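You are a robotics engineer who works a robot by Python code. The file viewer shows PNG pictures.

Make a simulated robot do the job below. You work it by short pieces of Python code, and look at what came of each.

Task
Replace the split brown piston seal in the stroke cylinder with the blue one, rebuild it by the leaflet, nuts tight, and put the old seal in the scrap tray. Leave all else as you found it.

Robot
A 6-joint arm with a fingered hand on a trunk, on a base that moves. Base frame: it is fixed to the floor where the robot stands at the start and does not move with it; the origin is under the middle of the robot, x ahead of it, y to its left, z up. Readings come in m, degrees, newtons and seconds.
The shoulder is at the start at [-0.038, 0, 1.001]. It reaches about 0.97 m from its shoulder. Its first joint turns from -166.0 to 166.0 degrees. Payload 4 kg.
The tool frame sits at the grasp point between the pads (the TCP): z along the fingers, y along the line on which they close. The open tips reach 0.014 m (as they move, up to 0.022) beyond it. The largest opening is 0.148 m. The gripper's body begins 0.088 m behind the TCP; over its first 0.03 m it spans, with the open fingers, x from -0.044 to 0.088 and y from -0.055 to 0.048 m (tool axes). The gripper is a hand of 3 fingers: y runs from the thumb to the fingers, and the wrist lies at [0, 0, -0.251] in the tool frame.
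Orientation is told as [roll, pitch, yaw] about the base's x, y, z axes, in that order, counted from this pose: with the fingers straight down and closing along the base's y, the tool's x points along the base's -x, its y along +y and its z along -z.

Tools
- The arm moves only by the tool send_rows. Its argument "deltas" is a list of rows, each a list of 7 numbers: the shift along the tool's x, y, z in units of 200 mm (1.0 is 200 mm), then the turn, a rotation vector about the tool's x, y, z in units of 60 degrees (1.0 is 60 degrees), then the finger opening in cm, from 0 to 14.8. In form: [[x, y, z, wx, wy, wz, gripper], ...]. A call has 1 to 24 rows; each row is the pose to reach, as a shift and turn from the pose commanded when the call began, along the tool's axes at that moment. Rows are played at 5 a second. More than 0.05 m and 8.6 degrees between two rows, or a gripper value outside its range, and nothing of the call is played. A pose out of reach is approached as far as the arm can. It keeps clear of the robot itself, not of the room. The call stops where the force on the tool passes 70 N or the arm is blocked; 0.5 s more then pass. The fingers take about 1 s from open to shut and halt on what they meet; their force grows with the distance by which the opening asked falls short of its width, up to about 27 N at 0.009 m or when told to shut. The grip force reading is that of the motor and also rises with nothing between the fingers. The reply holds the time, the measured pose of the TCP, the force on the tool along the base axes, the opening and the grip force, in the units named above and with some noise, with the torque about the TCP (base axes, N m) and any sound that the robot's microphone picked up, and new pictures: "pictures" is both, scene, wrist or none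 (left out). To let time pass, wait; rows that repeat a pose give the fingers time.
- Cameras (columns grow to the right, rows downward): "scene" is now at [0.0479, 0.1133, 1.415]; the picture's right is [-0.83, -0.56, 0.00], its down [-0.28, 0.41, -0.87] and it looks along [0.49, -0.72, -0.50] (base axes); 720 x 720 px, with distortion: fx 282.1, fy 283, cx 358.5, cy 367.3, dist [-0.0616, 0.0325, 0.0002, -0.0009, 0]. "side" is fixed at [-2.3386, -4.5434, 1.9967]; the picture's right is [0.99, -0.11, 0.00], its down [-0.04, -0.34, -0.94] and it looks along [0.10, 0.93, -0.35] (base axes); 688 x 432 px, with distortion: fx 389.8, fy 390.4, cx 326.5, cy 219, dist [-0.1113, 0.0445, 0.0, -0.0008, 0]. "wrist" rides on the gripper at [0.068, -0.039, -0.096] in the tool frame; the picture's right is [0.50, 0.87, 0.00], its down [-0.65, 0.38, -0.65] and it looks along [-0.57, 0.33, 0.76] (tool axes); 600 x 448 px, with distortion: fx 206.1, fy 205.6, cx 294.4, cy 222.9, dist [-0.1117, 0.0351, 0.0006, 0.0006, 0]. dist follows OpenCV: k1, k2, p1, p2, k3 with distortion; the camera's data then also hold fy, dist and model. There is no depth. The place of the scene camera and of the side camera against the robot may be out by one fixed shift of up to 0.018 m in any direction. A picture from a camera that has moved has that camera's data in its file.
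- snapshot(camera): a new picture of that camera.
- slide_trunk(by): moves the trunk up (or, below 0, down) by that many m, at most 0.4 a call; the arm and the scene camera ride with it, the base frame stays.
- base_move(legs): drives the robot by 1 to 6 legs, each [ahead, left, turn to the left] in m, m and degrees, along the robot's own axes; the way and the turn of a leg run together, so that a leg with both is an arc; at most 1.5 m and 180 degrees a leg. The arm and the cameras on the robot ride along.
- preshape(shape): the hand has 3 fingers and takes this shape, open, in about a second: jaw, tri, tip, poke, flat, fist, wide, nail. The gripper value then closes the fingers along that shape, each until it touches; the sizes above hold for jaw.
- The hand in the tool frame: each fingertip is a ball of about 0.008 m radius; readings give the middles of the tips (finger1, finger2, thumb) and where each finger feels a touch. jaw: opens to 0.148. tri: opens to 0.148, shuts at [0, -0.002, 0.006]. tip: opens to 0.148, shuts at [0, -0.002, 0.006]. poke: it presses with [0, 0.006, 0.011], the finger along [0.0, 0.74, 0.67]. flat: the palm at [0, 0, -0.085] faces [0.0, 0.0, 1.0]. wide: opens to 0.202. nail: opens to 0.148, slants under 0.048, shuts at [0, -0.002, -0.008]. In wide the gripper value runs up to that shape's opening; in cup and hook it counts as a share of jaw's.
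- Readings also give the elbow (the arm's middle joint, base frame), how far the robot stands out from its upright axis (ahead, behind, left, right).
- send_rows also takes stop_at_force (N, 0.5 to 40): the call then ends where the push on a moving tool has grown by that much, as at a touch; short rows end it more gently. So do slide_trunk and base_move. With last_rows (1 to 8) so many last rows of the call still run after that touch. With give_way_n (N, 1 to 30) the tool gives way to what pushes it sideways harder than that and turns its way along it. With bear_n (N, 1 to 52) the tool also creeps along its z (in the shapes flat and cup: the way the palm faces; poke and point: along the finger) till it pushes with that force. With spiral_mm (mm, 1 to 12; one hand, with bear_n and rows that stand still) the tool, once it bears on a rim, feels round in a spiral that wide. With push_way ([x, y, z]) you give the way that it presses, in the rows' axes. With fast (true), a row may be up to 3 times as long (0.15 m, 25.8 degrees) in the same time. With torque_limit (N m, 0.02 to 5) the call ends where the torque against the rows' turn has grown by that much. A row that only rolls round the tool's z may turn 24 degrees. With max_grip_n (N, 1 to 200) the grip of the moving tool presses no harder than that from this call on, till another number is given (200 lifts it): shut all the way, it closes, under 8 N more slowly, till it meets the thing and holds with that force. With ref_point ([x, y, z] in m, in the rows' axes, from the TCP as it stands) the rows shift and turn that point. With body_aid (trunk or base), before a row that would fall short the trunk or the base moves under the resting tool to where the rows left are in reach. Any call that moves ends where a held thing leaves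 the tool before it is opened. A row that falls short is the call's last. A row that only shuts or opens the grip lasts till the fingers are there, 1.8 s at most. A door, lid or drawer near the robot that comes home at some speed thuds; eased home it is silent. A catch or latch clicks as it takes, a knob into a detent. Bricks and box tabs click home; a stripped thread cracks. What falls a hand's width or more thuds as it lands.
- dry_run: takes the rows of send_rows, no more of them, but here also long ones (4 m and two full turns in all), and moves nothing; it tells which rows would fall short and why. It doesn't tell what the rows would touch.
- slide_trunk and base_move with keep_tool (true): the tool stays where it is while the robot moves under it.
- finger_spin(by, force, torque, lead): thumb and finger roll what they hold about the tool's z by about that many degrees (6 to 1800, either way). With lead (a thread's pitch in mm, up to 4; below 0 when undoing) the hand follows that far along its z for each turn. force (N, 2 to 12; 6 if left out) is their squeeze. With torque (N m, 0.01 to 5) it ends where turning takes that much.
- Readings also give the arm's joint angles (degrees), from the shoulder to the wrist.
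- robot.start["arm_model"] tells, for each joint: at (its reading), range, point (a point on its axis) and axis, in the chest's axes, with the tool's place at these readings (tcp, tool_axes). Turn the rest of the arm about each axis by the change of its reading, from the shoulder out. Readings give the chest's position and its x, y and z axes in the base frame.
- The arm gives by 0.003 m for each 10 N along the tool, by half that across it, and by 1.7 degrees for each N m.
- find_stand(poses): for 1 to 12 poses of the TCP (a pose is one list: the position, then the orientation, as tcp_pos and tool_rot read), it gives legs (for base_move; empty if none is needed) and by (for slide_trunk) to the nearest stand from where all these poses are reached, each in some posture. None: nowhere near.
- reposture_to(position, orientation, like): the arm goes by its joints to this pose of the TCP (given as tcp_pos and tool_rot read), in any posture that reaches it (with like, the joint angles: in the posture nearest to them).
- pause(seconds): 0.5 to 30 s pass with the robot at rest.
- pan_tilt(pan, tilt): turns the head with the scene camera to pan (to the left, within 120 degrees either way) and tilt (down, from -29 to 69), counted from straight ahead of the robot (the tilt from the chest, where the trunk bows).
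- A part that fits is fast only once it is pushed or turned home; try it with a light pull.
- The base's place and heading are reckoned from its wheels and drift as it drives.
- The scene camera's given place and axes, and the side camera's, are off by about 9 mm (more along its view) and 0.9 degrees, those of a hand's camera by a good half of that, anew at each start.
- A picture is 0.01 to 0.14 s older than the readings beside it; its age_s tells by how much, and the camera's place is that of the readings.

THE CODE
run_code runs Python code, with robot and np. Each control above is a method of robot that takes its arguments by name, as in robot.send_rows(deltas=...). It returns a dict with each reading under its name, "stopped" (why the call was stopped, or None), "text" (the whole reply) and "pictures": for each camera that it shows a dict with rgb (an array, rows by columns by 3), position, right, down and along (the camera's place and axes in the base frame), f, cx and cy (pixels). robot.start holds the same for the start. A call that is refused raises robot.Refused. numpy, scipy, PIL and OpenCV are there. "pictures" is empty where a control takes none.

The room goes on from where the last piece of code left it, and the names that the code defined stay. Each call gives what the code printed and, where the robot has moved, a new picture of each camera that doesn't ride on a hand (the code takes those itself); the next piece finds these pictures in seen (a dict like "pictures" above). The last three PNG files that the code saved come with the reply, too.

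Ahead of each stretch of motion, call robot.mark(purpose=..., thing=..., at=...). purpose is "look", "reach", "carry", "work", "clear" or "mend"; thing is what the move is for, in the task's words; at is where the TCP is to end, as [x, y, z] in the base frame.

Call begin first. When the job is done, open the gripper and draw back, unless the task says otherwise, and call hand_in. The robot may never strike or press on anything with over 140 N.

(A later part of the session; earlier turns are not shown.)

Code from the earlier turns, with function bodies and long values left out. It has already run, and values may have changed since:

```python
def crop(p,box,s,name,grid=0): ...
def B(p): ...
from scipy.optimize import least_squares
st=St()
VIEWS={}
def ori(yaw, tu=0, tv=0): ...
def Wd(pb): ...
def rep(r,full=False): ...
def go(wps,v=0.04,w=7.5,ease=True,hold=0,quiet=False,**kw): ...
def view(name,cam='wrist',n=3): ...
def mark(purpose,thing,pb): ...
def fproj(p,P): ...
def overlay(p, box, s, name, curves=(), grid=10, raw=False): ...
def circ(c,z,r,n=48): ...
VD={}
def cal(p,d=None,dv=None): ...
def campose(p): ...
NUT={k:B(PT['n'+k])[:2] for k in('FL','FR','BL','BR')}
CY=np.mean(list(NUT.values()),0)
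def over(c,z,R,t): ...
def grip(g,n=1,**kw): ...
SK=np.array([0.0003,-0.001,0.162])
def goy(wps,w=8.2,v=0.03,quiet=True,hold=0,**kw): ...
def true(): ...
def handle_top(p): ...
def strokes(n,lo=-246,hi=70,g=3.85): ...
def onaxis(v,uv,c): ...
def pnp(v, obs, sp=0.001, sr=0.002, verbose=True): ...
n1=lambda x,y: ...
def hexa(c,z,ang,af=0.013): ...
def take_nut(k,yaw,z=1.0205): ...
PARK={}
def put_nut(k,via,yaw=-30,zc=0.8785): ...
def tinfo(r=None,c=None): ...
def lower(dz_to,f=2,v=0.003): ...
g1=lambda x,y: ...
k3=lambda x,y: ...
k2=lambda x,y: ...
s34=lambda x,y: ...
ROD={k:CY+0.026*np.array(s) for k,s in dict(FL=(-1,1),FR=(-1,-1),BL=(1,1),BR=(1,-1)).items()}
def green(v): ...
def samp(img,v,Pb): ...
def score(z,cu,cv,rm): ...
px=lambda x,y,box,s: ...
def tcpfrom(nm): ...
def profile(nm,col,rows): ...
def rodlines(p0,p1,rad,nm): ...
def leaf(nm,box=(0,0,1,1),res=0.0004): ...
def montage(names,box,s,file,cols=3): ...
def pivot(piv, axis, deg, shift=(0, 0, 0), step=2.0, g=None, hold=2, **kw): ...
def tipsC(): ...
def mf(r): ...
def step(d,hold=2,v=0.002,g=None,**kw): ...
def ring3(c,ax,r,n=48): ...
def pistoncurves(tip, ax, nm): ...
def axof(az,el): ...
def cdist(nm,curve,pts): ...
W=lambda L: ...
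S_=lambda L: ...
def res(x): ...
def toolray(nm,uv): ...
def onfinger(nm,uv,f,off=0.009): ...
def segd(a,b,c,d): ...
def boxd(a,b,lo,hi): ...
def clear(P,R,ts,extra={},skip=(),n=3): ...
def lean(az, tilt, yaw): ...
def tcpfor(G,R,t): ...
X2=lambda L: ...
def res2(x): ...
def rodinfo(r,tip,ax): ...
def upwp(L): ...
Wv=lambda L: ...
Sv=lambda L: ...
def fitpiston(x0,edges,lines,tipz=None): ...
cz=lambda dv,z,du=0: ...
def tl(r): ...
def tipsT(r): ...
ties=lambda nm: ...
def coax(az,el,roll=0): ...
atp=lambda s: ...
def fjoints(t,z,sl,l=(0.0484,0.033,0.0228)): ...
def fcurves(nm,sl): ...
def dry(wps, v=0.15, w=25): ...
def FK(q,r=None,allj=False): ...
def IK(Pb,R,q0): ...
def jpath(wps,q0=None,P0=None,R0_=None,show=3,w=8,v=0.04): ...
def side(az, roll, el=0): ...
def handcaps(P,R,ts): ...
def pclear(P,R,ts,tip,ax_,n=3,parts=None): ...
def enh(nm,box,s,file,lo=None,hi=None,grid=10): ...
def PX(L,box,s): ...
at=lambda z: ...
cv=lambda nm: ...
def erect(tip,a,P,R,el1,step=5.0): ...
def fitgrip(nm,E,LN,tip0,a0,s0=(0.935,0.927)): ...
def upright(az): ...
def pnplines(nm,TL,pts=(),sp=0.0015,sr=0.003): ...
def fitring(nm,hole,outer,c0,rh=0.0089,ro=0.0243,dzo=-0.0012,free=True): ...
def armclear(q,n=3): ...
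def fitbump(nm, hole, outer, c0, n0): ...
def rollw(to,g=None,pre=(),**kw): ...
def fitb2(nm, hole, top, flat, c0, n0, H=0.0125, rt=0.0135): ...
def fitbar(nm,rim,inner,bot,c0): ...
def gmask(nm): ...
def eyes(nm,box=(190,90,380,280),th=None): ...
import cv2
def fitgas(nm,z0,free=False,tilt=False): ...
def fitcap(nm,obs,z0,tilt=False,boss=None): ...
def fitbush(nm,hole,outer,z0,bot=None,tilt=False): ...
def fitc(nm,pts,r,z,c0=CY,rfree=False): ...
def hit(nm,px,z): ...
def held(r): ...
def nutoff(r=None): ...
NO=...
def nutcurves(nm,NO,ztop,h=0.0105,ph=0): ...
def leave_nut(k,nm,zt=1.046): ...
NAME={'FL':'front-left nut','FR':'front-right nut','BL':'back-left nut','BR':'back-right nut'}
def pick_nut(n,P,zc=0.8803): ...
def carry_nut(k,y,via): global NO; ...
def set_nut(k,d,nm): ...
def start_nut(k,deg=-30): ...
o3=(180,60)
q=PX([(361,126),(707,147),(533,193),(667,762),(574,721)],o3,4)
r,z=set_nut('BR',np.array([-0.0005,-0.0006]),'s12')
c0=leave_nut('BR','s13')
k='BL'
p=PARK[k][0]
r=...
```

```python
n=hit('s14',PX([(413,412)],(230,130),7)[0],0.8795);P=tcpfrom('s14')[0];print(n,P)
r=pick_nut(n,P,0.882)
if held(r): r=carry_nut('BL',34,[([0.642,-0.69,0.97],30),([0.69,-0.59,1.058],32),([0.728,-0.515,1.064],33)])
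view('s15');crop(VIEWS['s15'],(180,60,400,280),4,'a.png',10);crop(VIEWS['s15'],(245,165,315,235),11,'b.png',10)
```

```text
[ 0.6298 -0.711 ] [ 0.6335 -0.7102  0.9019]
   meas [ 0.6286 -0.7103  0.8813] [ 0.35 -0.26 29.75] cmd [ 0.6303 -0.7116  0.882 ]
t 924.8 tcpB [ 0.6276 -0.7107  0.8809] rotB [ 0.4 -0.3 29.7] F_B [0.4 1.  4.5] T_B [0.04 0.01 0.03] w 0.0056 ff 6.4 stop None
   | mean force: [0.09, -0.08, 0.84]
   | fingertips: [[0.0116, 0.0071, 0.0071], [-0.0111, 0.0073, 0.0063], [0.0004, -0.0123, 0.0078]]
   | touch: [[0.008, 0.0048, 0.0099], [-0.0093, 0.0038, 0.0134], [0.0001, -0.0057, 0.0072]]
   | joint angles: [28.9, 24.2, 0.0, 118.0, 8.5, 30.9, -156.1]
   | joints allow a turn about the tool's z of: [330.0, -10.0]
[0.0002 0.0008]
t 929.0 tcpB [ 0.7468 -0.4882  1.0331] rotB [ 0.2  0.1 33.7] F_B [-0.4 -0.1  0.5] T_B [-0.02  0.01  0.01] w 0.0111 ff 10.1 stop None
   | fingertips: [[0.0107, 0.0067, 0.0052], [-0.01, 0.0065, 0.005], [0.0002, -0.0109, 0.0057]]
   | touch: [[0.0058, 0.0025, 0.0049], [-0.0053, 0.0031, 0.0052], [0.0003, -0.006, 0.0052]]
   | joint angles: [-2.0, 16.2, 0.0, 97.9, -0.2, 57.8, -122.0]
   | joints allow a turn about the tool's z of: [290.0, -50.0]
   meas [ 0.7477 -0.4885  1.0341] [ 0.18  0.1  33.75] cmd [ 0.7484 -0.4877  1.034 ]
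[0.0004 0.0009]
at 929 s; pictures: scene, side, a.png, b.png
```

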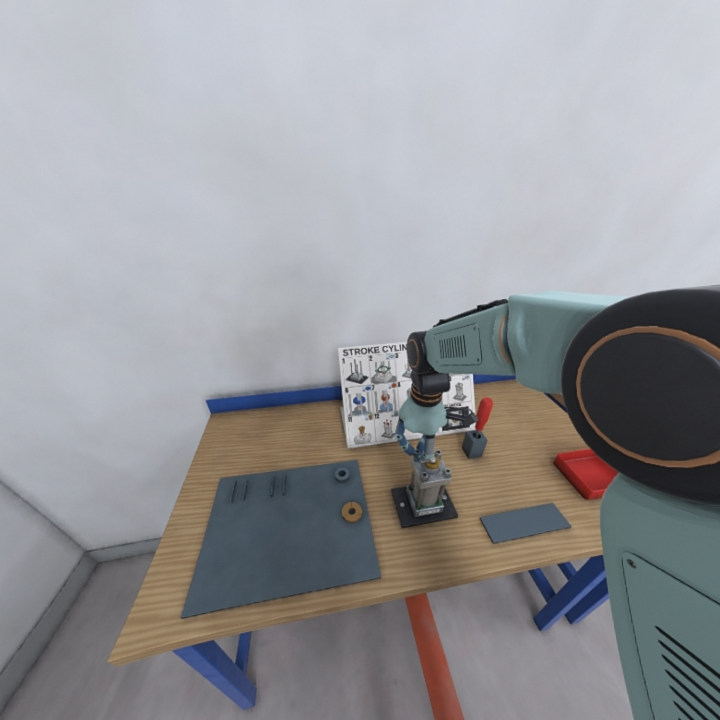

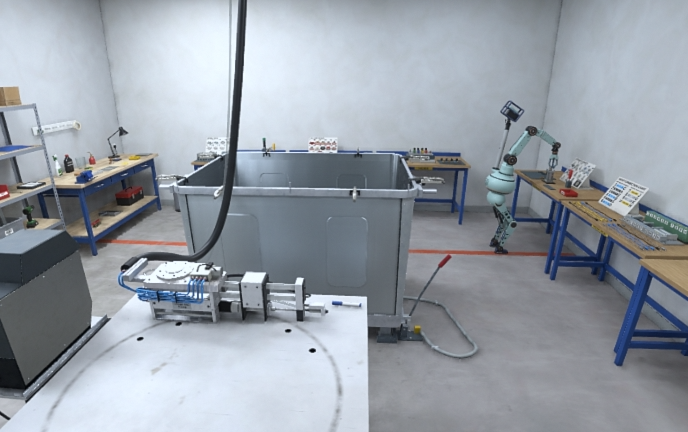

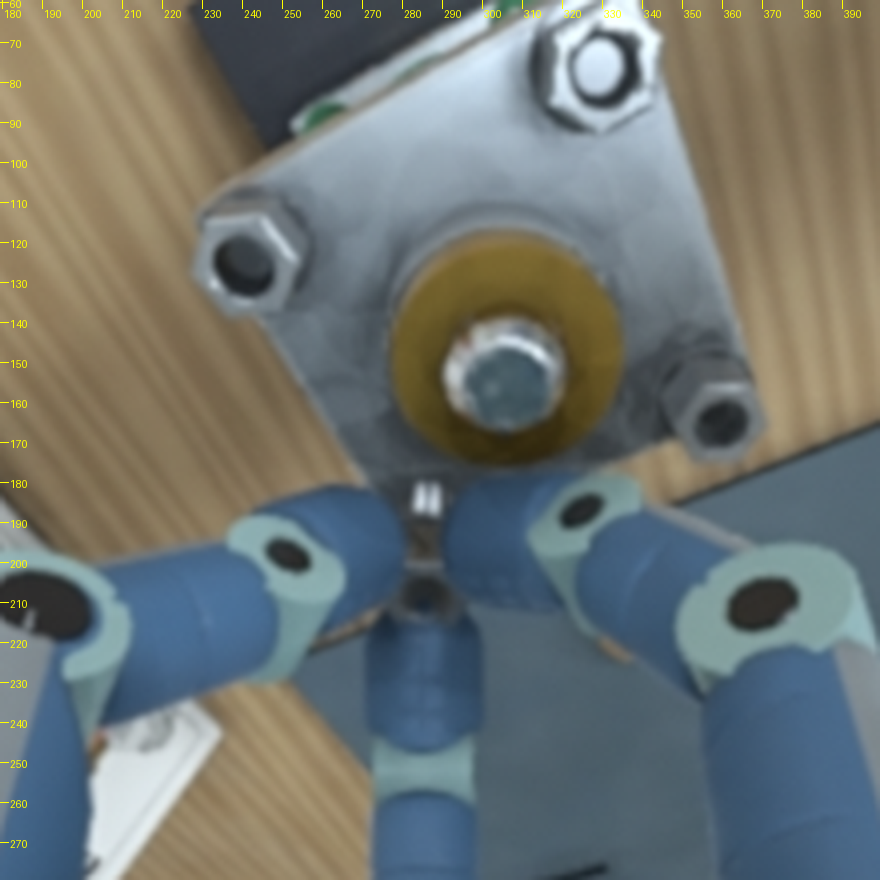

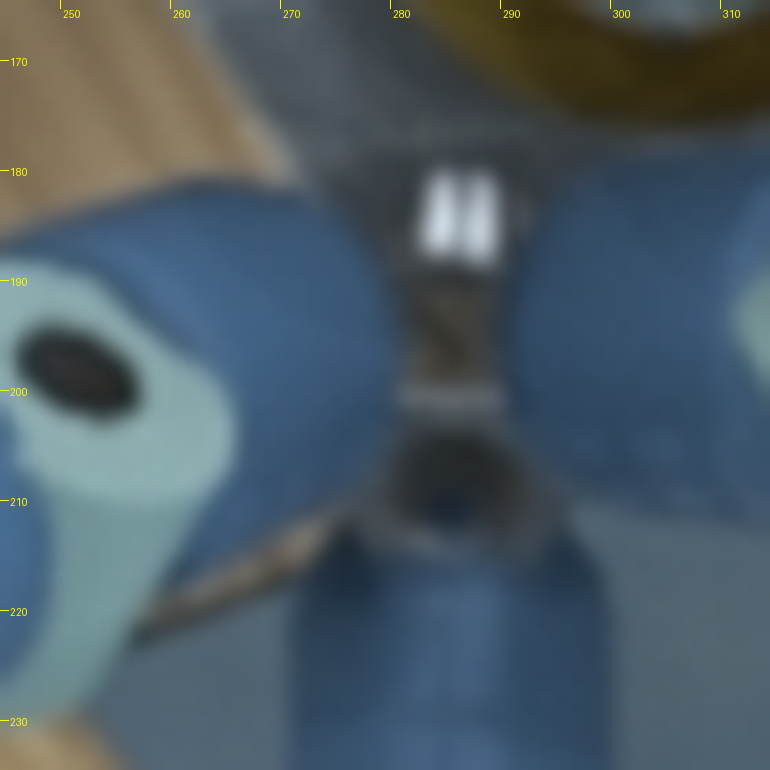

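```python
q=PX([(244,264),(603,66),(722,421),(505,381)],o3,4)
pnp('s15',[([*NUT['BR'],1.018],q[0]),([*NUT['FR'],1.018],q[1]),([*NUT['FL'],1.018],q[2]),([*CY,1.031],q[3])])
overlay('s15',(245,165,315,235),10,'b.png',nutcurves('s15',NO,0.003)+[circ(NUT['BL'],1.012,0.0032),circ(NUT['BL'],1.003,0.0047)]);print(NUT['BL'])
```

```text
s15 dv [-0.6  0.4 -0. ] [-0.01 -0.03  0.02] res [[-0.1, 0.2], [0.5, 0.1], [0.0, 0.0], [-0.3, -0.4]]
nut top [ 0.7474 -0.488   1.0316] bottom [ 0.7474 -0.488   1.0211]
[ 0.7477 -0.4882]
at 929 s; pictures: b.png
```

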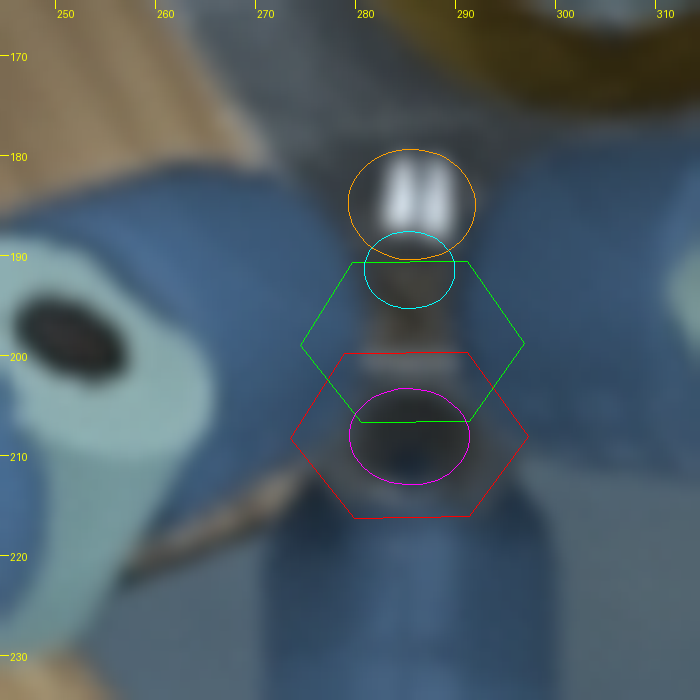

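```python
r,z=set_nut('BL',np.array([0.0,0.0]),'s16')
if r['stopped'] and z<1.0228: r=start_nut('BL',-26);view('s17');montage(['s16','s17'],(245,165,315,235),8,'a.png',2)
else: crop(VIEWS['s16'],(245,165,315,235),11,'a.png',10)
for n in ['D1','D2','D3','D12','D13']: print(n,tcpfrom(n),VIEWS[n]['state']['fingertips'])
```

```text
t 931.5 tcpB [ 0.747  -0.4876  1.0202] rotB [ 0.2  0.1 33.7] F_B [ 1.2 -0.5  0.1] T_B [-0.03 -0.01 -0.01] w 0.0111 ff 10.0 stop stopped in row 10: the force on the tool changed by as much as was asked; the commanded pose now lies on the row's line, as far along as the tool got
   | touch: [[0.007, 0.0032, 0.0054], [-0.006, 0.0027, 0.0048], [0.0002, -0.0054, 0.0046]]
   | joints allow a turn about the tool's z of: [290.0, -50.0]
   | stopped in row 10: the force on the tool changed by as much as was asked; the commanded pose now lies on the row's line, as far along as the tool got
   meas [ 0.7487 -0.4884  1.0208] [ 0.15  0.11 33.76] cmd [ 0.7484 -0.4877  1.0202]
t 933.0 tcpB [ 0.7471 -0.4879  1.0197] rotB [ 0.1 -0.1  7.6] F_B [ 0.4 -0.2  3.2] T_B [-0.01 -0.02  0.  ] w 0.0111 ff 10.3 stop None
   | touch: [[0.007, 0.0036, 0.0052], [-0.0047, 0.0032, 0.0051], [-0.0006, -0.0071, 0.0044]]
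   | joints allow a turn about the tool's z of: [260.0, -70.0]
t 934.2 tcpB [ 0.7471 -0.4879  1.0203] rotB [ 0.  -0.1  7.7] F_B [-0.1  0.4 -0.9] T_B [0.   0.   0.02] w 0.0111 ff 9.6 stop stopped in row 4: the force on the tool changed by as much as was asked; the commanded pose now lies on the row's line, as far along as the tool got
   | touch: [[0.0069, 0.0033, 0.0052], [-0.0055, 0.0037, 0.0047], [-0.0005, -0.0052, 0.0047]]
   | joints allow a turn about the tool's z of: [260.0, -70.0]
   | stopped in row 4: the force on the tool changed by as much as was asked; the commanded pose now lies on the row's line, as far along as the tool got
rose 0.0005999999999999339
D1 (array([ 0.8365, -0.7012,  1.1031]), array([  0.1827,   0.0554, -48.2443])) [[0.0333, 0.0178, 0.0063], [-0.032, 0.0192, 0.0057], [-0.0007, -0.0383, 0.0065]]
D2 (array([ 0.8473, -0.7155,  1.0309]), array([ -0.4471,   0.1054, -50.0104])) [[0.0262, 0.0148, 0.006], [-0.0257, 0.015, 0.0061], [-0.0003, -0.0307, 0.0058]]
D3 (array([ 0.8482, -0.7162,  1.1289]), array([ -0.3108,   0.0283, -50.0898])) [[0.0176, 0.0105, 0.0051], [-0.0173, 0.0105, 0.0052], [-0.0004, -0.0194, 0.0054]]
D12 (array([ 0.8479, -0.7143,  1.1003]), array([ -0.1919,  -0.0184, -50.0011])) [[0.0175, 0.0102, 0.0049], [-0.0171, 0.0104, 0.0049], [0.0, -0.0179, 0.0049]]
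D13 (array([ 0.8488, -0.7145,  1.0237]), array([ -0.1188,  -0.2187, -49.8336])) [[0.0288, 0.0168, 0.006], [-0.0288, 0.0169, 0.0049], [-0.0006, -0.033, 0.0066]]
at 934 s; pictures: scene, side, a.png
```

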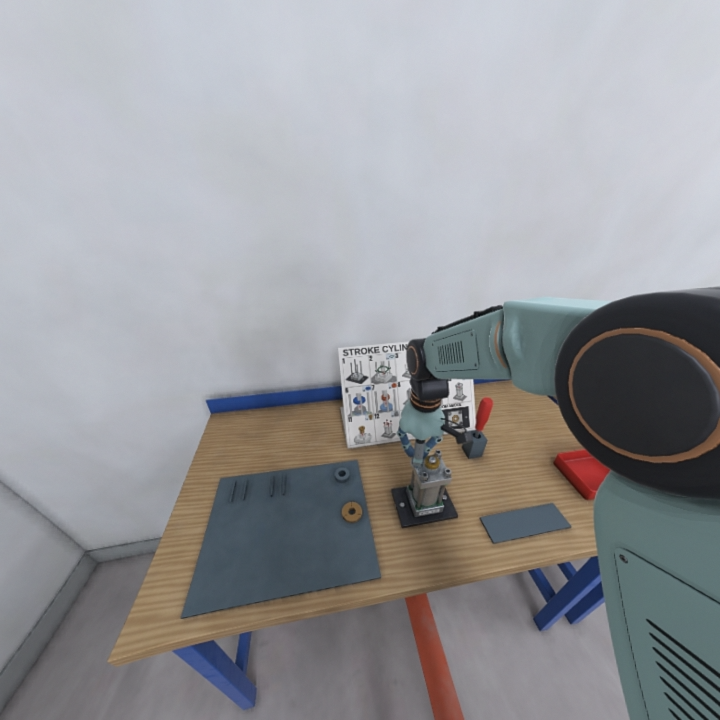

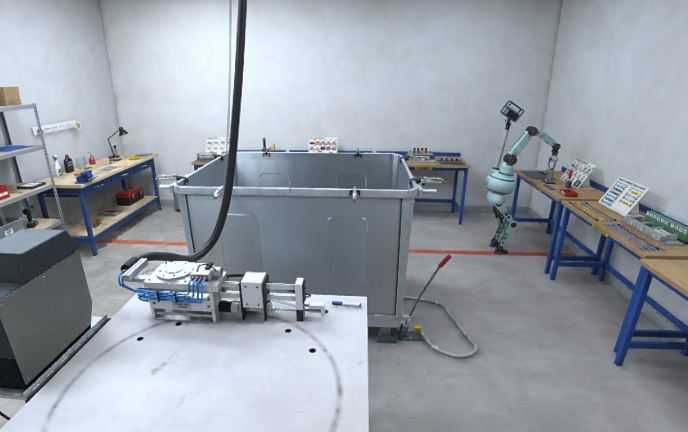

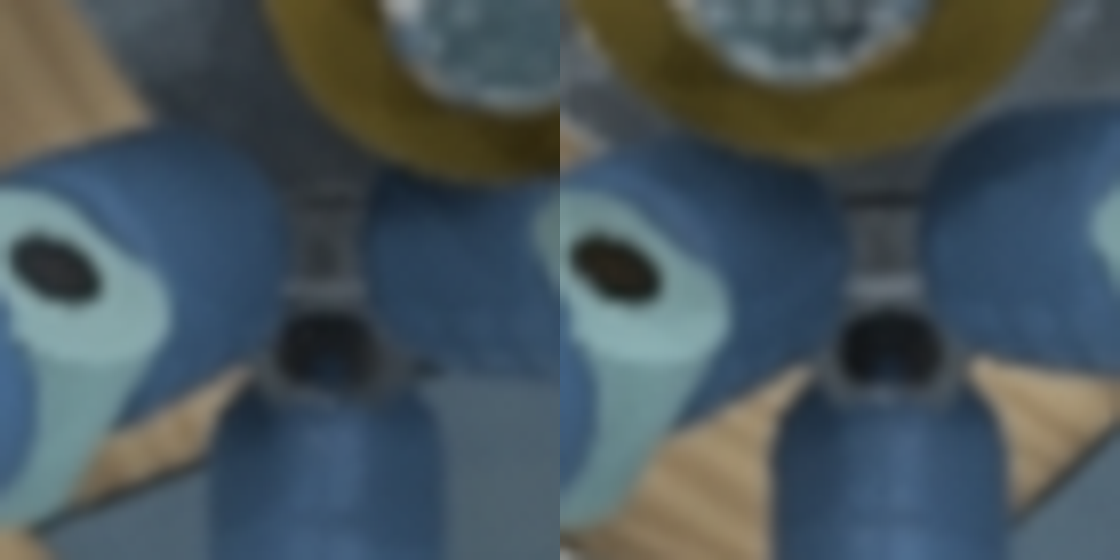

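```python
c0=leave_nut('BL','s17')
mark('reach','nut driver',[0.8485,-0.7145,1.028])
r=goy([([c0[0]+0.002,c0[1]+0.001,1.048],8,2.4),([0.785,-0.56,1.10],-15,4.2),([0.838,-0.70,1.105],-47,5.9),([0.8475,-0.7135,1.085],-50,5.9)],v=0.035,hold=1,max_grip_n=200);rep(r,True);true()
view('t0');montage(['D2','t0'],(200,90,380,290),3.6,'a.png',2);crop(VIEWS['t0'],(230,100,340,230),7,'b.png',10)
view('t0s','scene',4);crop(VIEWS['t0s'],(390,370,520,520),6,'c.png',10)
```

```text
touch None 0.0231
t 938.2 tcpB [ 0.8455 -0.7155  1.0834] rotB [  0.    0.  -50.5] F_B [-0.1 -0.3 -1.2] T_B [ 0.   -0.01 -0.01] w 0.0601 ff 0.1 stop None
   | fingertips: [[0.0331, 0.0191, 0.0055], [-0.0326, 0.0187, 0.0059], [-0.0001, -0.0363, 0.0055]]
   | joint angles: [20.4, 36.6, 0.0, 54.8, 3.0, 80.8, -60.7]
   | joints allow a turn about the tool's z of: [230.0, -110.0]
   meas [ 0.8459 -0.7155  1.0849] [  0.01   0.01 -50.43] cmd [ 0.8475 -0.7135  1.085 ]
at 938 s; pictures: scene, side, a.png, b.png, c.png
```

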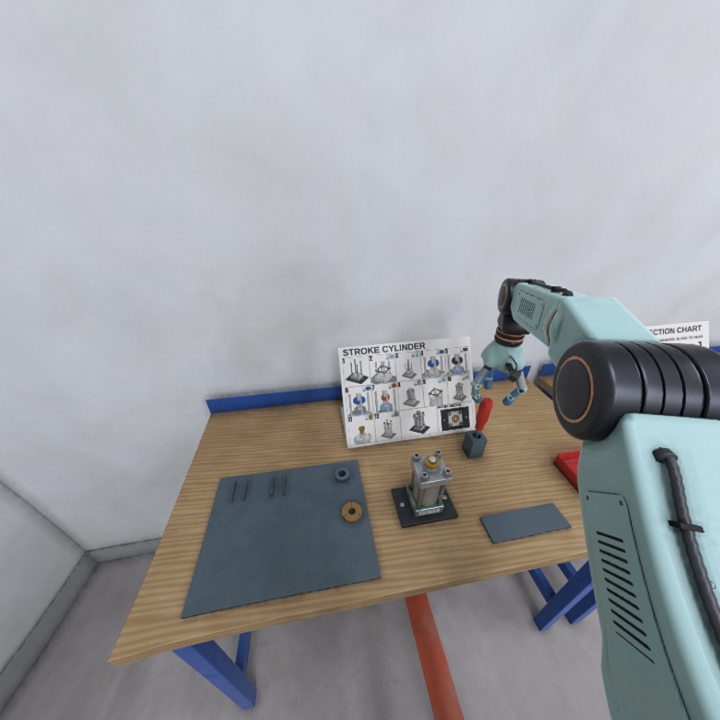

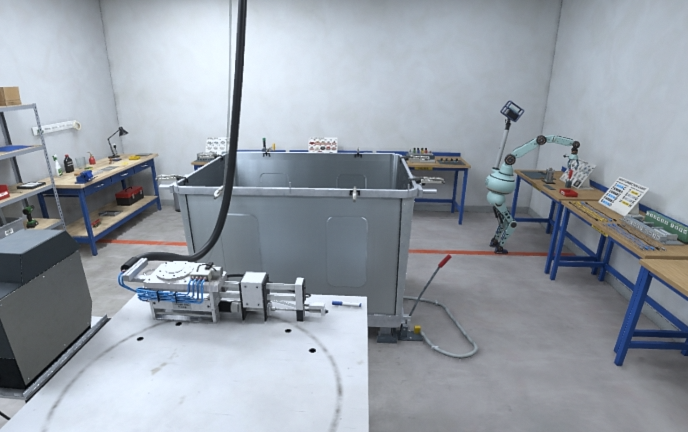

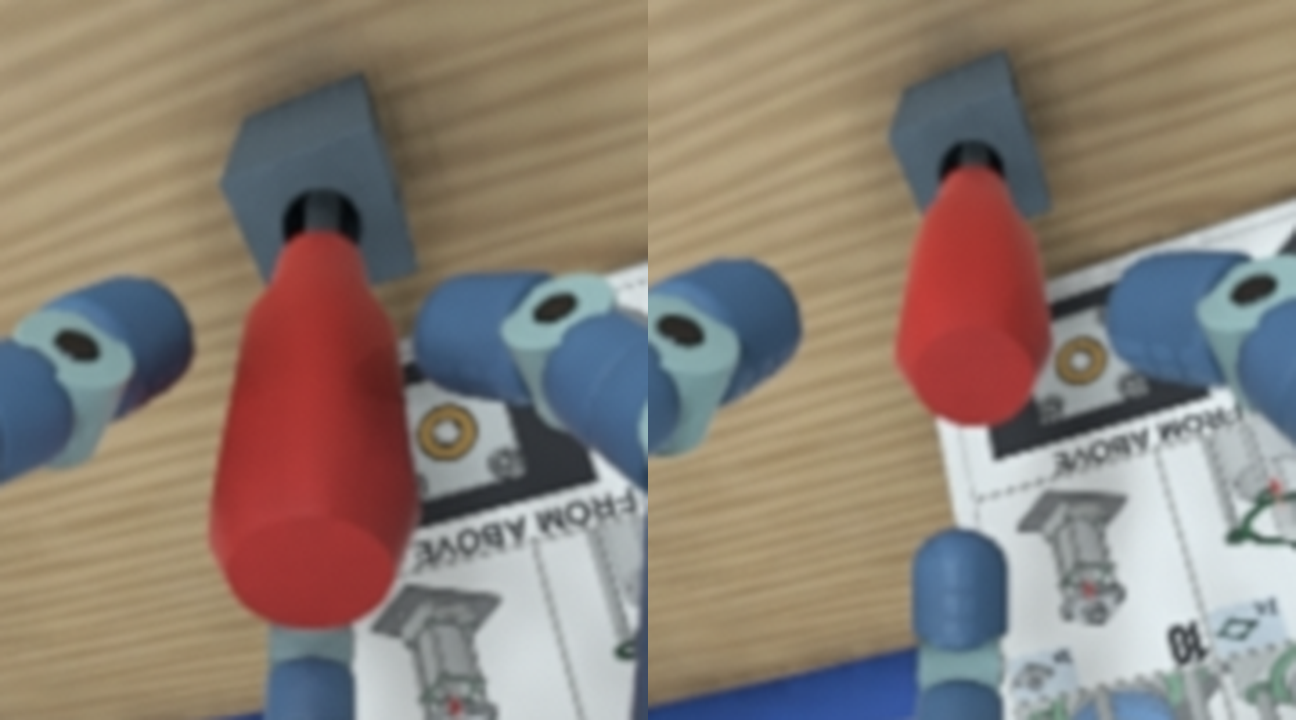

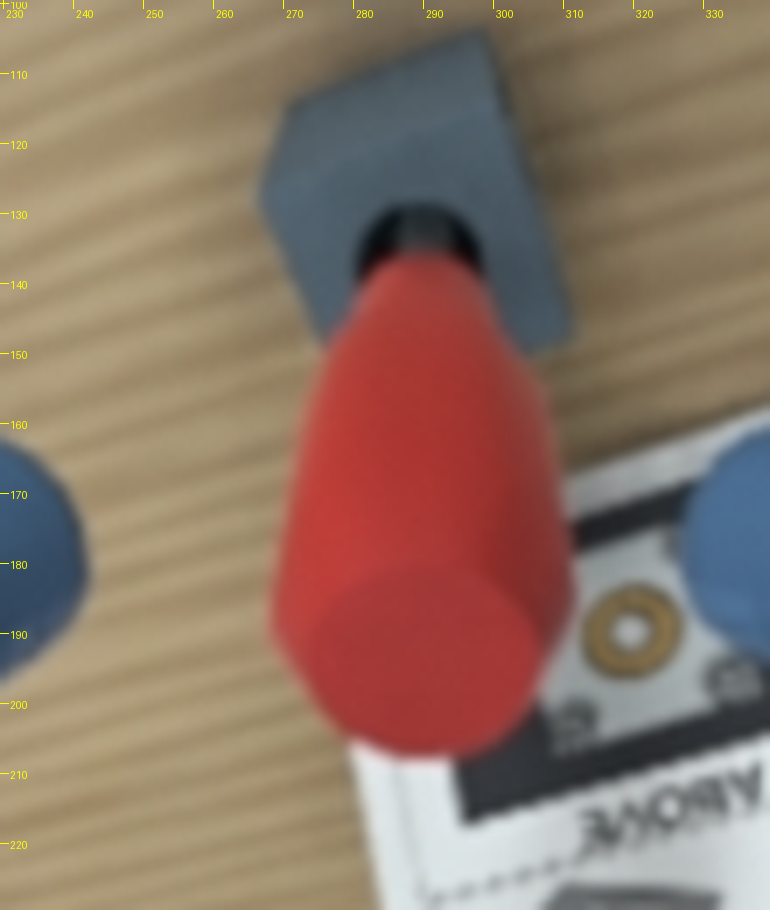

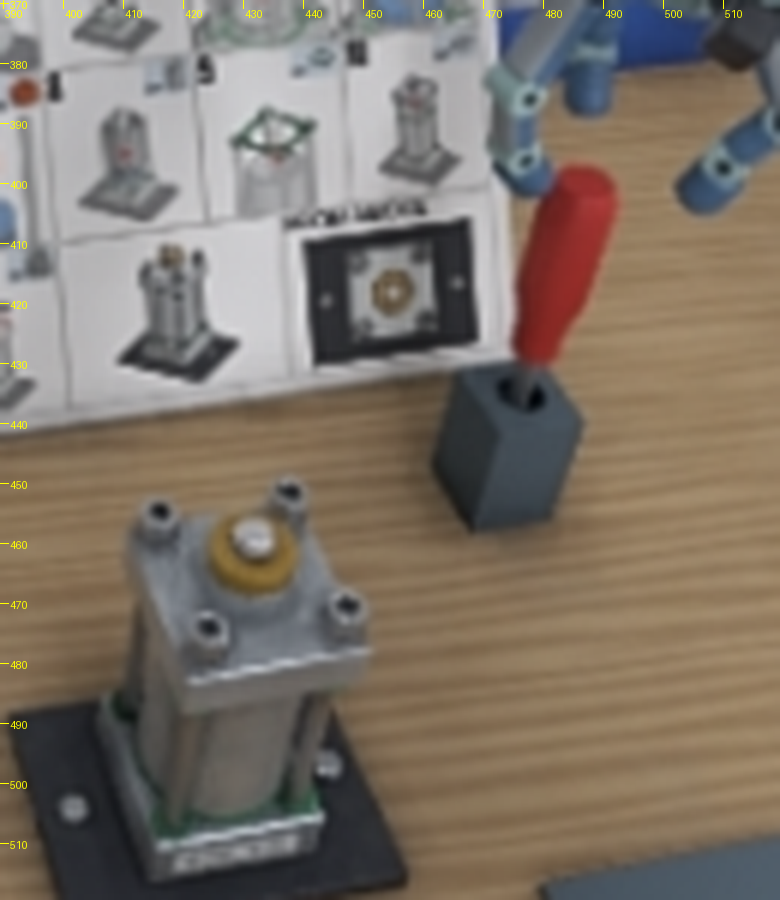

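```python
pts=PX([(308,660),(425,563),(540,660),(425,760),(345,735),(505,735)],(230,100),7)
for z in (1.058,1.061,1.064): x=fitc('t0',pts,0.0115,z,c0=[0.8485,-0.714],rfree=True)
x=fitc('t0',pts,0.0115,1.061,c0=[0.8485,-0.714],rfree=True)
P=tcpfrom('t0')[0];c0=B(st.p);xy=c0[:2]+(x[:2]-P[:2])*0.8;print(xy)
r=go([([*xy,1.06],None,5.5),([*xy,1.029],None,4.6)],v=0.016,quiet=True);true()
r=grip(0,max_grip_n=200);rep(r,True);true()
view('t1');print(handle_top('t1'));montage(['D3','t1'],(200,110,380,290),3.6,'a.png',2)
```

```text
t0 [ 0.8522 -0.7137  0.0124] 0.16
t0 [ 0.8504 -0.713   0.0121] 0.14
t0 [ 0.8485 -0.7123  0.0118] 0.12
t0 [ 0.8504 -0.713   0.0121] 0.14
[ 0.8516 -0.7118]
   meas [ 0.8505 -0.7133  1.0297] [  0.02   0.01 -50.36] cmd [ 0.8516 -0.7118  1.029 ]
t 940.9 tcpB [ 0.8501 -0.7128  1.0288] rotB [  0.   -0.1 -50.4] F_B [-0.1  0.1 -0.2] T_B [ 0.03 -0.03  0.01] w 0.025 ff 19.0 stop None
   | mean force: [-0.04, -0.16, 0.28]
   | fingertips: [[0.0182, 0.0097, 0.0048], [-0.0168, 0.01, 0.0063], [0.0001, -0.0193, 0.0049]]
   | touch: [[0.0129, 0.0088, 0.0045], [-0.0117, 0.0067, 0.0059], [0.0004, -0.0144, 0.005]]
   | joint angles: [19.8, 38.8, 0.0, 60.0, 3.0, 73.5, -60.4]
   | joints allow a turn about the tool's z of: [230.0, -110.0]
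   meas [ 0.8504 -0.7135  1.0292] [ -0.04   0.02 -50.36] cmd [ 0.8516 -0.7118  1.029 ]
(np.float64(263.67), np.float64(151.68), 0.0315)
at 941 s; pictures: scene, side, a.png
```

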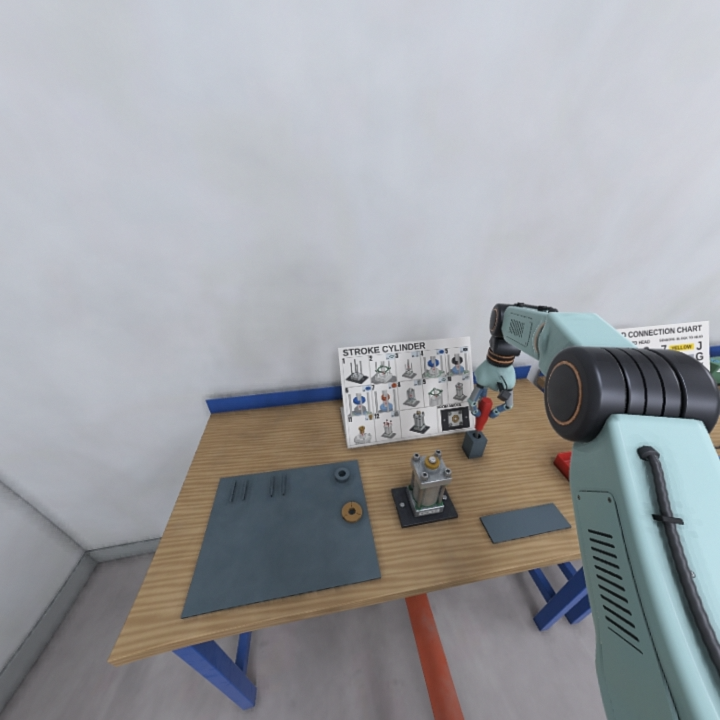

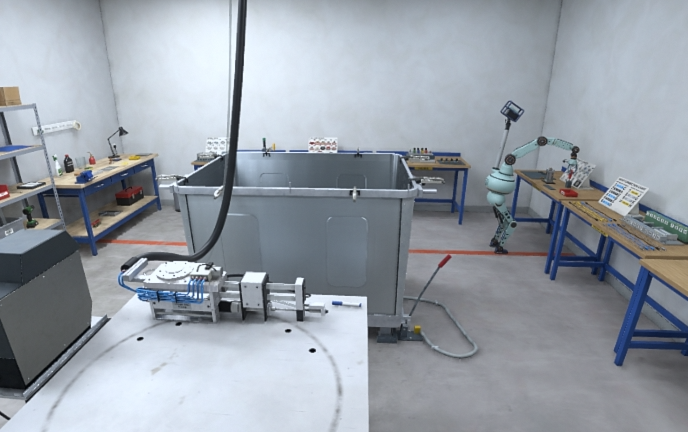

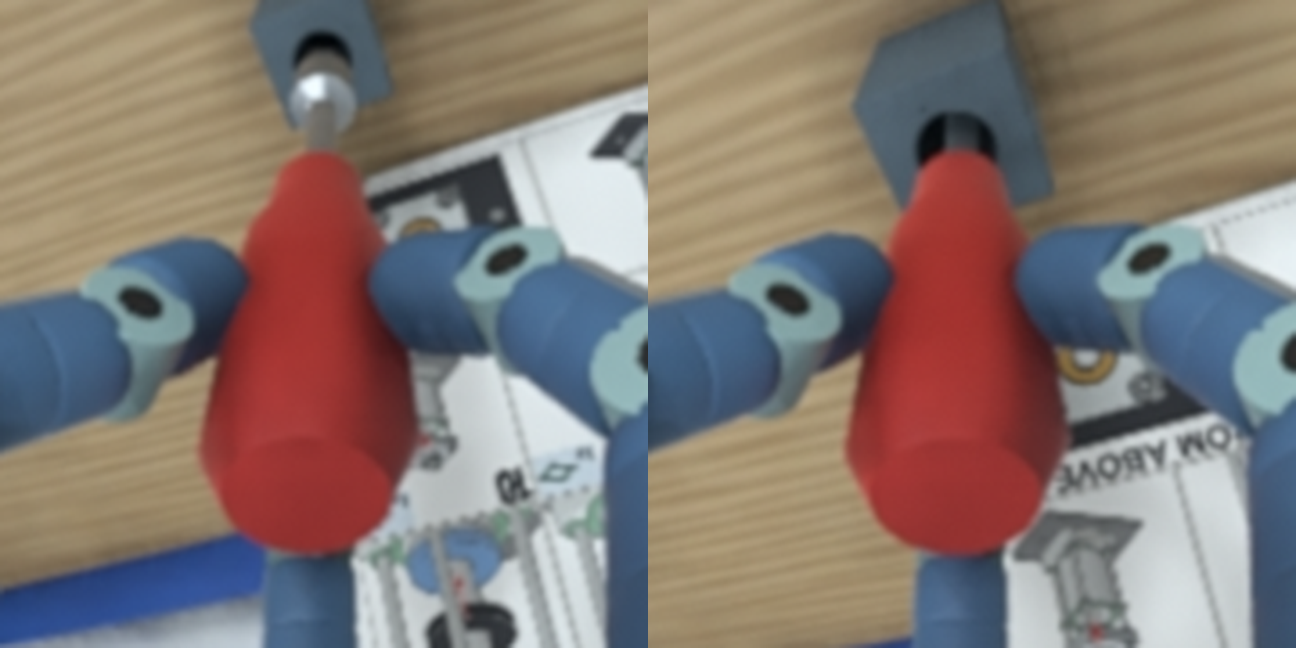

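```python
c0=B(st.p);k='FL';mark('carry','nut driver',[*NUT[k],1.172])
r=go([([c0[0]-0.0008,c0[1]-0.0005,1.125],None,0)],v=0.025,quiet=True);rep(r,True);st.yaw=-50
view('t2');crop(VIEWS['t2'],(260,105,320,165),12,'a.png',10);crop(VIEWS['D3'],(260,105,320,165),12,'b.png',10)
print(handle_top('t2'))
for n in ['D4','D5','D8','D9','D11','D12']: 
    P,R=campose(n);print(n,B(P),(R.T@(Wd([*NUT['FL' if n in('D4','D5') else 'BR'],1.005])-P)).round(4))
montage(['D4','D5','D8','D9','D11','D12'],(260,105,320,165),8,'c.png',3)
```

```text
t 942.3 tcpB [ 0.8488 -0.7135  1.1245] rotB [  0.1  -0.1 -50.4] F_B [-0.5  0.8 -1.7] T_B [-0.03 -0.02 -0.03] w 0.025 ff 27.5 stop None
   | fingertips: [[0.0177, 0.0115, 0.0045], [-0.0166, 0.0099, 0.0059], [0.0001, -0.0193, 0.0049]]
   | touch: [[0.0129, 0.0087, 0.0048], [-0.0129, 0.0069, 0.0059], [-0.0008, -0.0148, 0.0048]]
   | joint angles: [20.4, 37.5, 0.0, 46.4, 2.9, 88.3, -60.3]
   | joints allow a turn about the tool's z of: [230.0, -110.0]
(np.float64(265.59), np.float64(151.44), 0.0328)
D4 [ 0.697  -0.4888  1.1991] [-0.0009 -0.0001  0.1941]
D5 [ 0.6969 -0.4862  1.1756] [0.0007 0.0022 0.1706]
D8 [ 0.7072 -0.5003  1.2166] [ 0.0255 -0.0519  0.2115]
D9 [ 0.7473 -0.5384  1.1634] [ 0.0012 -0.0011  0.1584]
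D11 [ 0.7247 -0.5412  1.2055] [-0.0209 -0.008   0.2006]
D12 [ 0.8479 -0.7143  1.1003] [0.1973 0.0354 0.0951]
at 942 s; pictures: scene, side, a.png, b.png, c.png
```

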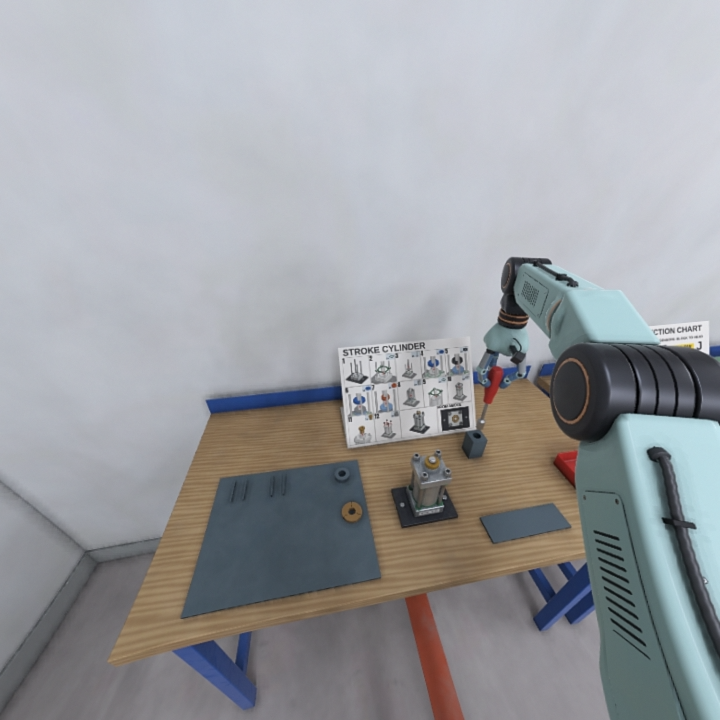

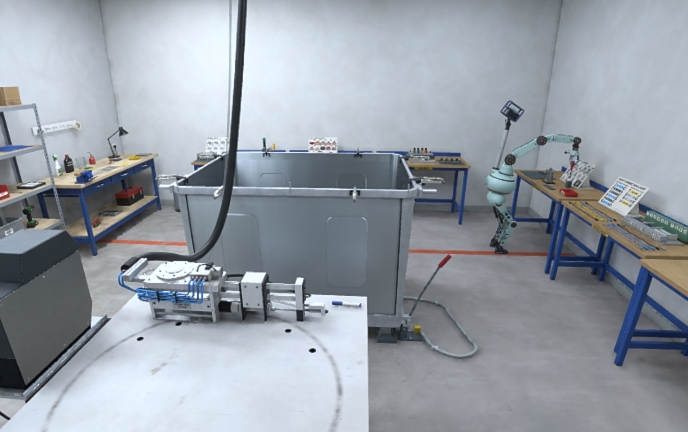

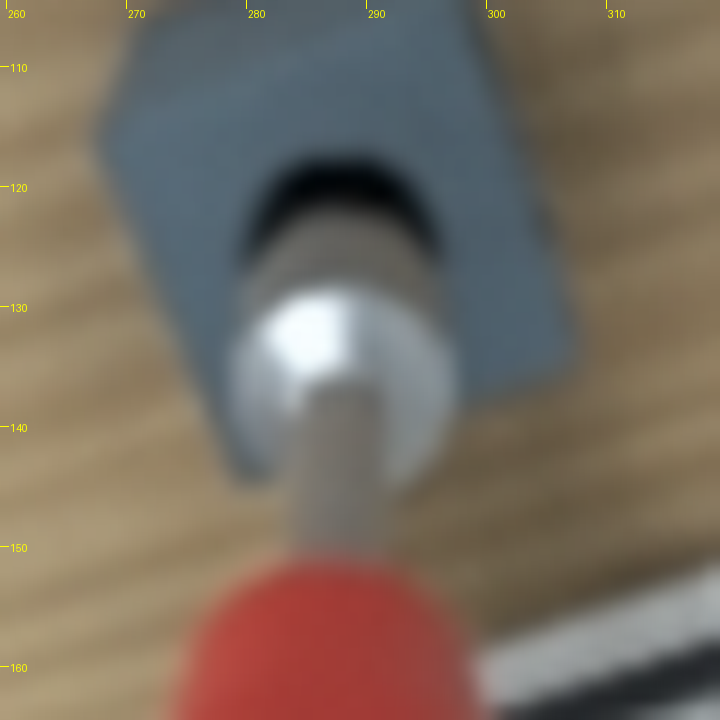

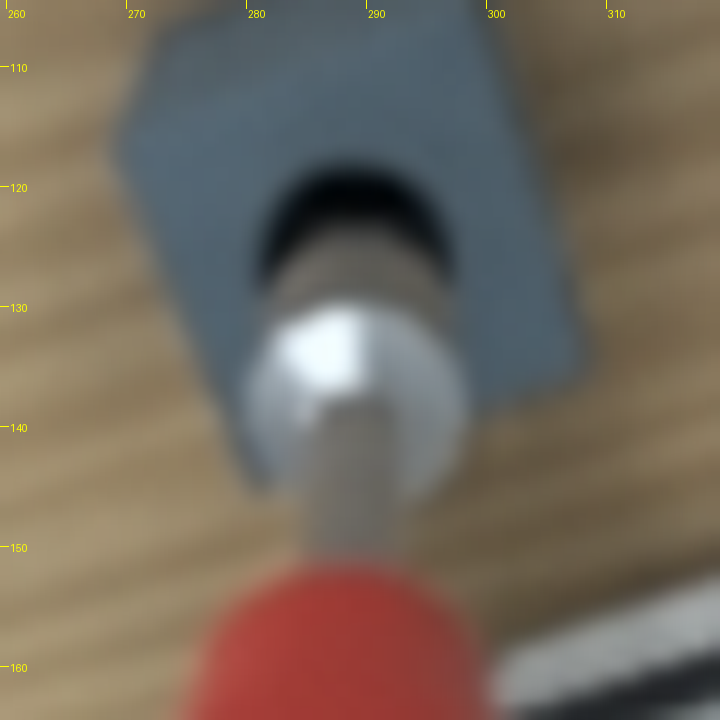

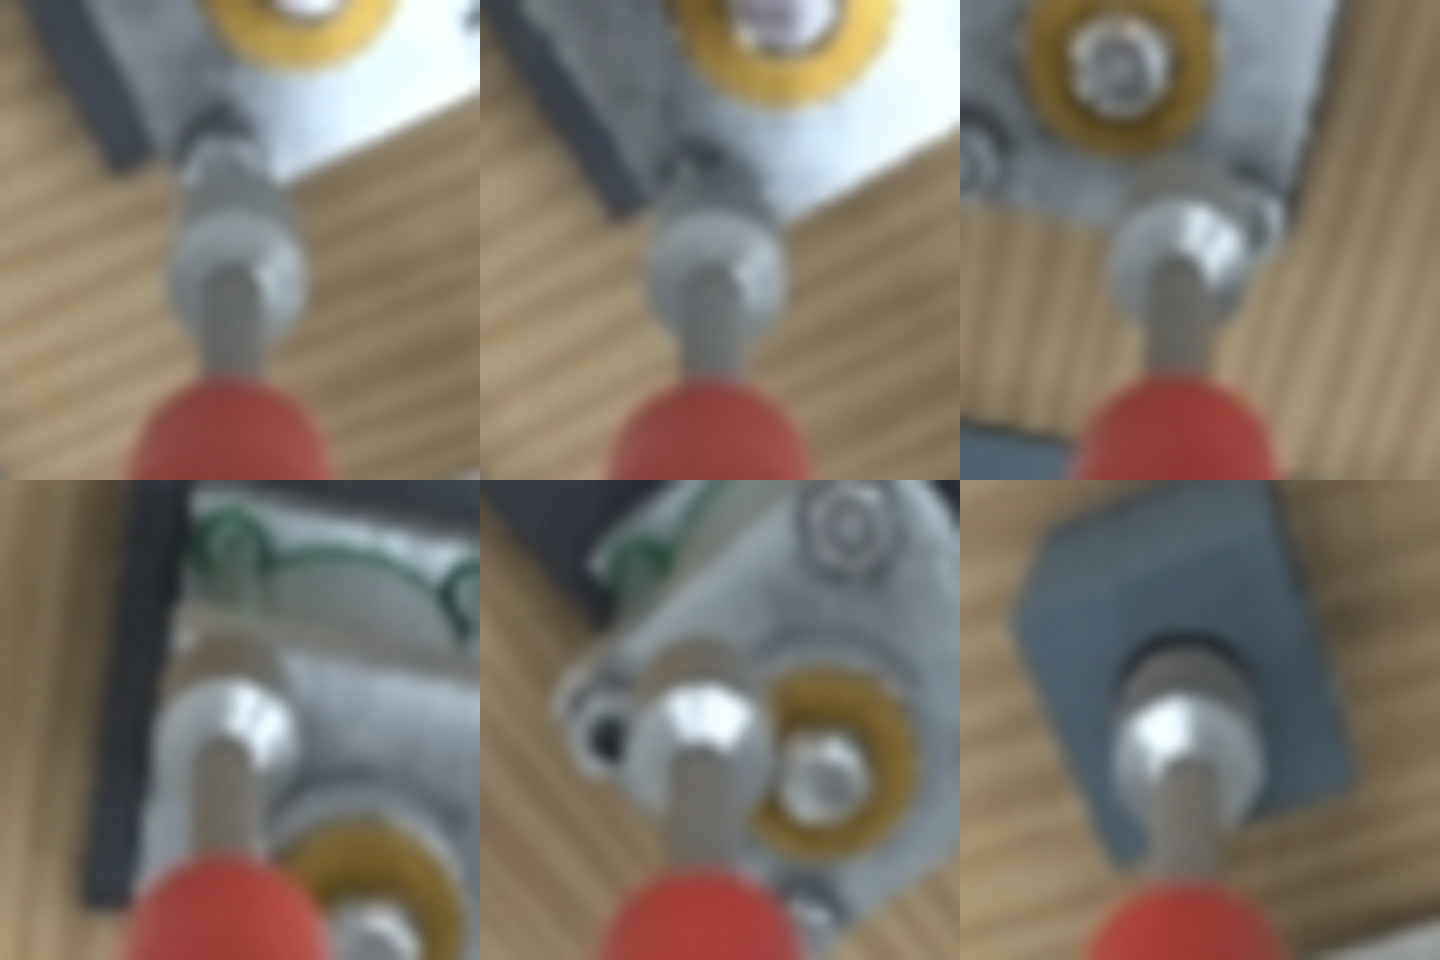

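```python
def toolpx(nm,t):
    P,R=campose(nm);return fproj(cal(nm,None,-VD.get(nm,np.zeros(6))),(P+R@np.array(t))[None])[0]
def tool_hit(nm,px,z):
    P,R=campose(nm);q=cal(VIEWS[nm])
    s=least_squares(lambda x:fproj(q,(P+R@np.array([x[0],x[1],z]))[None])[0]-px,[0,0],x_scale=0.001);return s.x
def sock(nm,L):
    # the socket's shoulder: edges found by fitting a circle of 9.4 px to the gradient
    im=VIEWS[nm]['rgb'].astype(float);big=cv2.GaussianBlur(cv2.resize(im[115:160,265:312],None,fx=8,fy=8,interpolation=cv2.INTER_CUBIC),(0,0),3)
    gx=np.stack([cv2.Sobel(big[...,i],cv2.CV_64F,1,0) for i in range(3)],-1);gy=np.stack([cv2.Sobel(big[...,i],cv2.CV_64F,0,1) for i in range(3)],-1)
    a=np.radians(np.r_[np.arange(-40,221,6)]);best=None
    for cx in np.arange(283,294,0.25):
        for cy in np.arange(133,143,0.25):
            X=((cx+9.3*np.cos(a)-265+.5)*8).astype(int);Y=((cy-9.0*np.sin(a)-115+.5)*8).astype(int)
            s=np.sqrt(np.linalg.norm(gx[Y,X]*np.cos(a)[:,None]-gy[Y,X]*np.sin(a)[:,None],axis=1)).sum()
            if best is None or s>best[0]: best=(s,cx,cy)
    return np.array(best[1:]),tool_hit(nm,np.array(best[1:]),L-ZS)
ZS=0.03
for n in ['D3','D5','D6','D7','D9','D10','H0','H1','t2']:
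    L=0.162-(handle_top(n)[2]-0.0323);P,R=campose(n);px,t=sock(n,L)
    tr=(R.T@(Wd([*NUT['FL' if n in('D5','D6','D7') else 'BR'],1.005])-P))[:2]
    print(n,round(L,4),px,t.round(4),'nut in tool',tr.round(4))
```

```text
D3 0.1629 [289.25 138.75] [0.0021 0.0016] nut in tool [0.199  0.0364]
D5 0.163 [288.75 139.75] [0.0008 0.0017] nut in tool [0.0007 0.0022]
D6 0.1623 [289.25 140.  ] [0.001  0.0022] nut in tool [0.0006 0.0025]
D7 0.1636 [287.5 138.5] [ 0.0011 -0.0002] nut in tool [-0.0002 -0.    ]
D9 0.1615 [287.5  138.25] [ 0.002  -0.0006] nut in tool [ 0.0012 -0.0011]
D10 0.158 [287.   139.75] [ 0.0013 -0.0008] nut in tool [0.0006 0.0011]
H0 0.1563 [288.   140.25] [0.0019 0.0002] nut in tool [ 0.0009 -0.0006]
H1 0.157 [287.5  139.75] [ 0.0019 -0.0004] nut in tool [0.0008 0.0001]
t2 0.1615 [288.  137.5] [ 0.003  -0.0005] nut in tool [0.1985 0.0339]
at 942 s; pictures: none, as the robot has not moved
```

```python
SK[:]=[0.002,0.0,0.162];k='BR';mark('carry','nut driver',[*NUT[k],1.169])
t=over(NUT[k]+[0.0003,0.001],1.192,ori(70),SK)
r=goy([([0.82,-0.665,1.185],-20),([0.765,-0.565,1.207],45),(t+[0.002,-0.003,0.008],66),(t,70)],v=0.03,hold=1);rep(r,True);true()
view('t3')
def sockview(nm,k,file='a.png'):
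    L=0.162-(handle_top(nm)[2]-0.0323);px,t=sock(nm,L);t=t-[0.0008,-0.0004];P,R=campose(nm);s=B(P+R@np.array([*t,L]))
    print('L',round(L,4),'SK',t.round(4),'socket',s,'off',(s[:2]-NUT[k])*1000)
    overlay(nm,(255,95,335,165),11,file,[circ(NUT[k],1.018,0.0075),circ(s,s[2],0.0095),circ(CY,1.031,0.007),circ(CY,1.0255,0.0162)]);return t,s
tt,s=sockview('t3',k)
```

```text
t 946.2 tcpB [ 0.7464 -0.539   1.1933] rotB [ 0.2 -0.4 69.5] F_B [ 0.4  0.1 -1. ] T_B [ 0.01 -0.03  0.  ] w 0.025 ff 26.8 stop None
   | fingertips: [[0.0177, 0.0115, 0.0045], [-0.0166, 0.0099, 0.0059], [0.0001, -0.0193, 0.0049]]
   | touch: [[0.0129, 0.0082, 0.0046], [-0.013, 0.007, 0.0059], [0.0, -0.0143, 0.0056]]
   | joint angles: [4.5, 10.3, 0.0, 79.6, 1.1, 81.9, -164.6]
   | joints allow a turn about the tool's z of: [330.0, 0.0]
   meas [ 0.7475 -0.5393  1.194 ] [ 0.17 -0.36 69.58] cmd [ 0.7489 -0.5377  1.192 ]
L 0.1615 SK [ 0.0021 -0.0004] socket [ 0.7472 -0.5403  1.0324] off [-0.7  0.3]
at 946 s; pictures: scene, side, a.png
```

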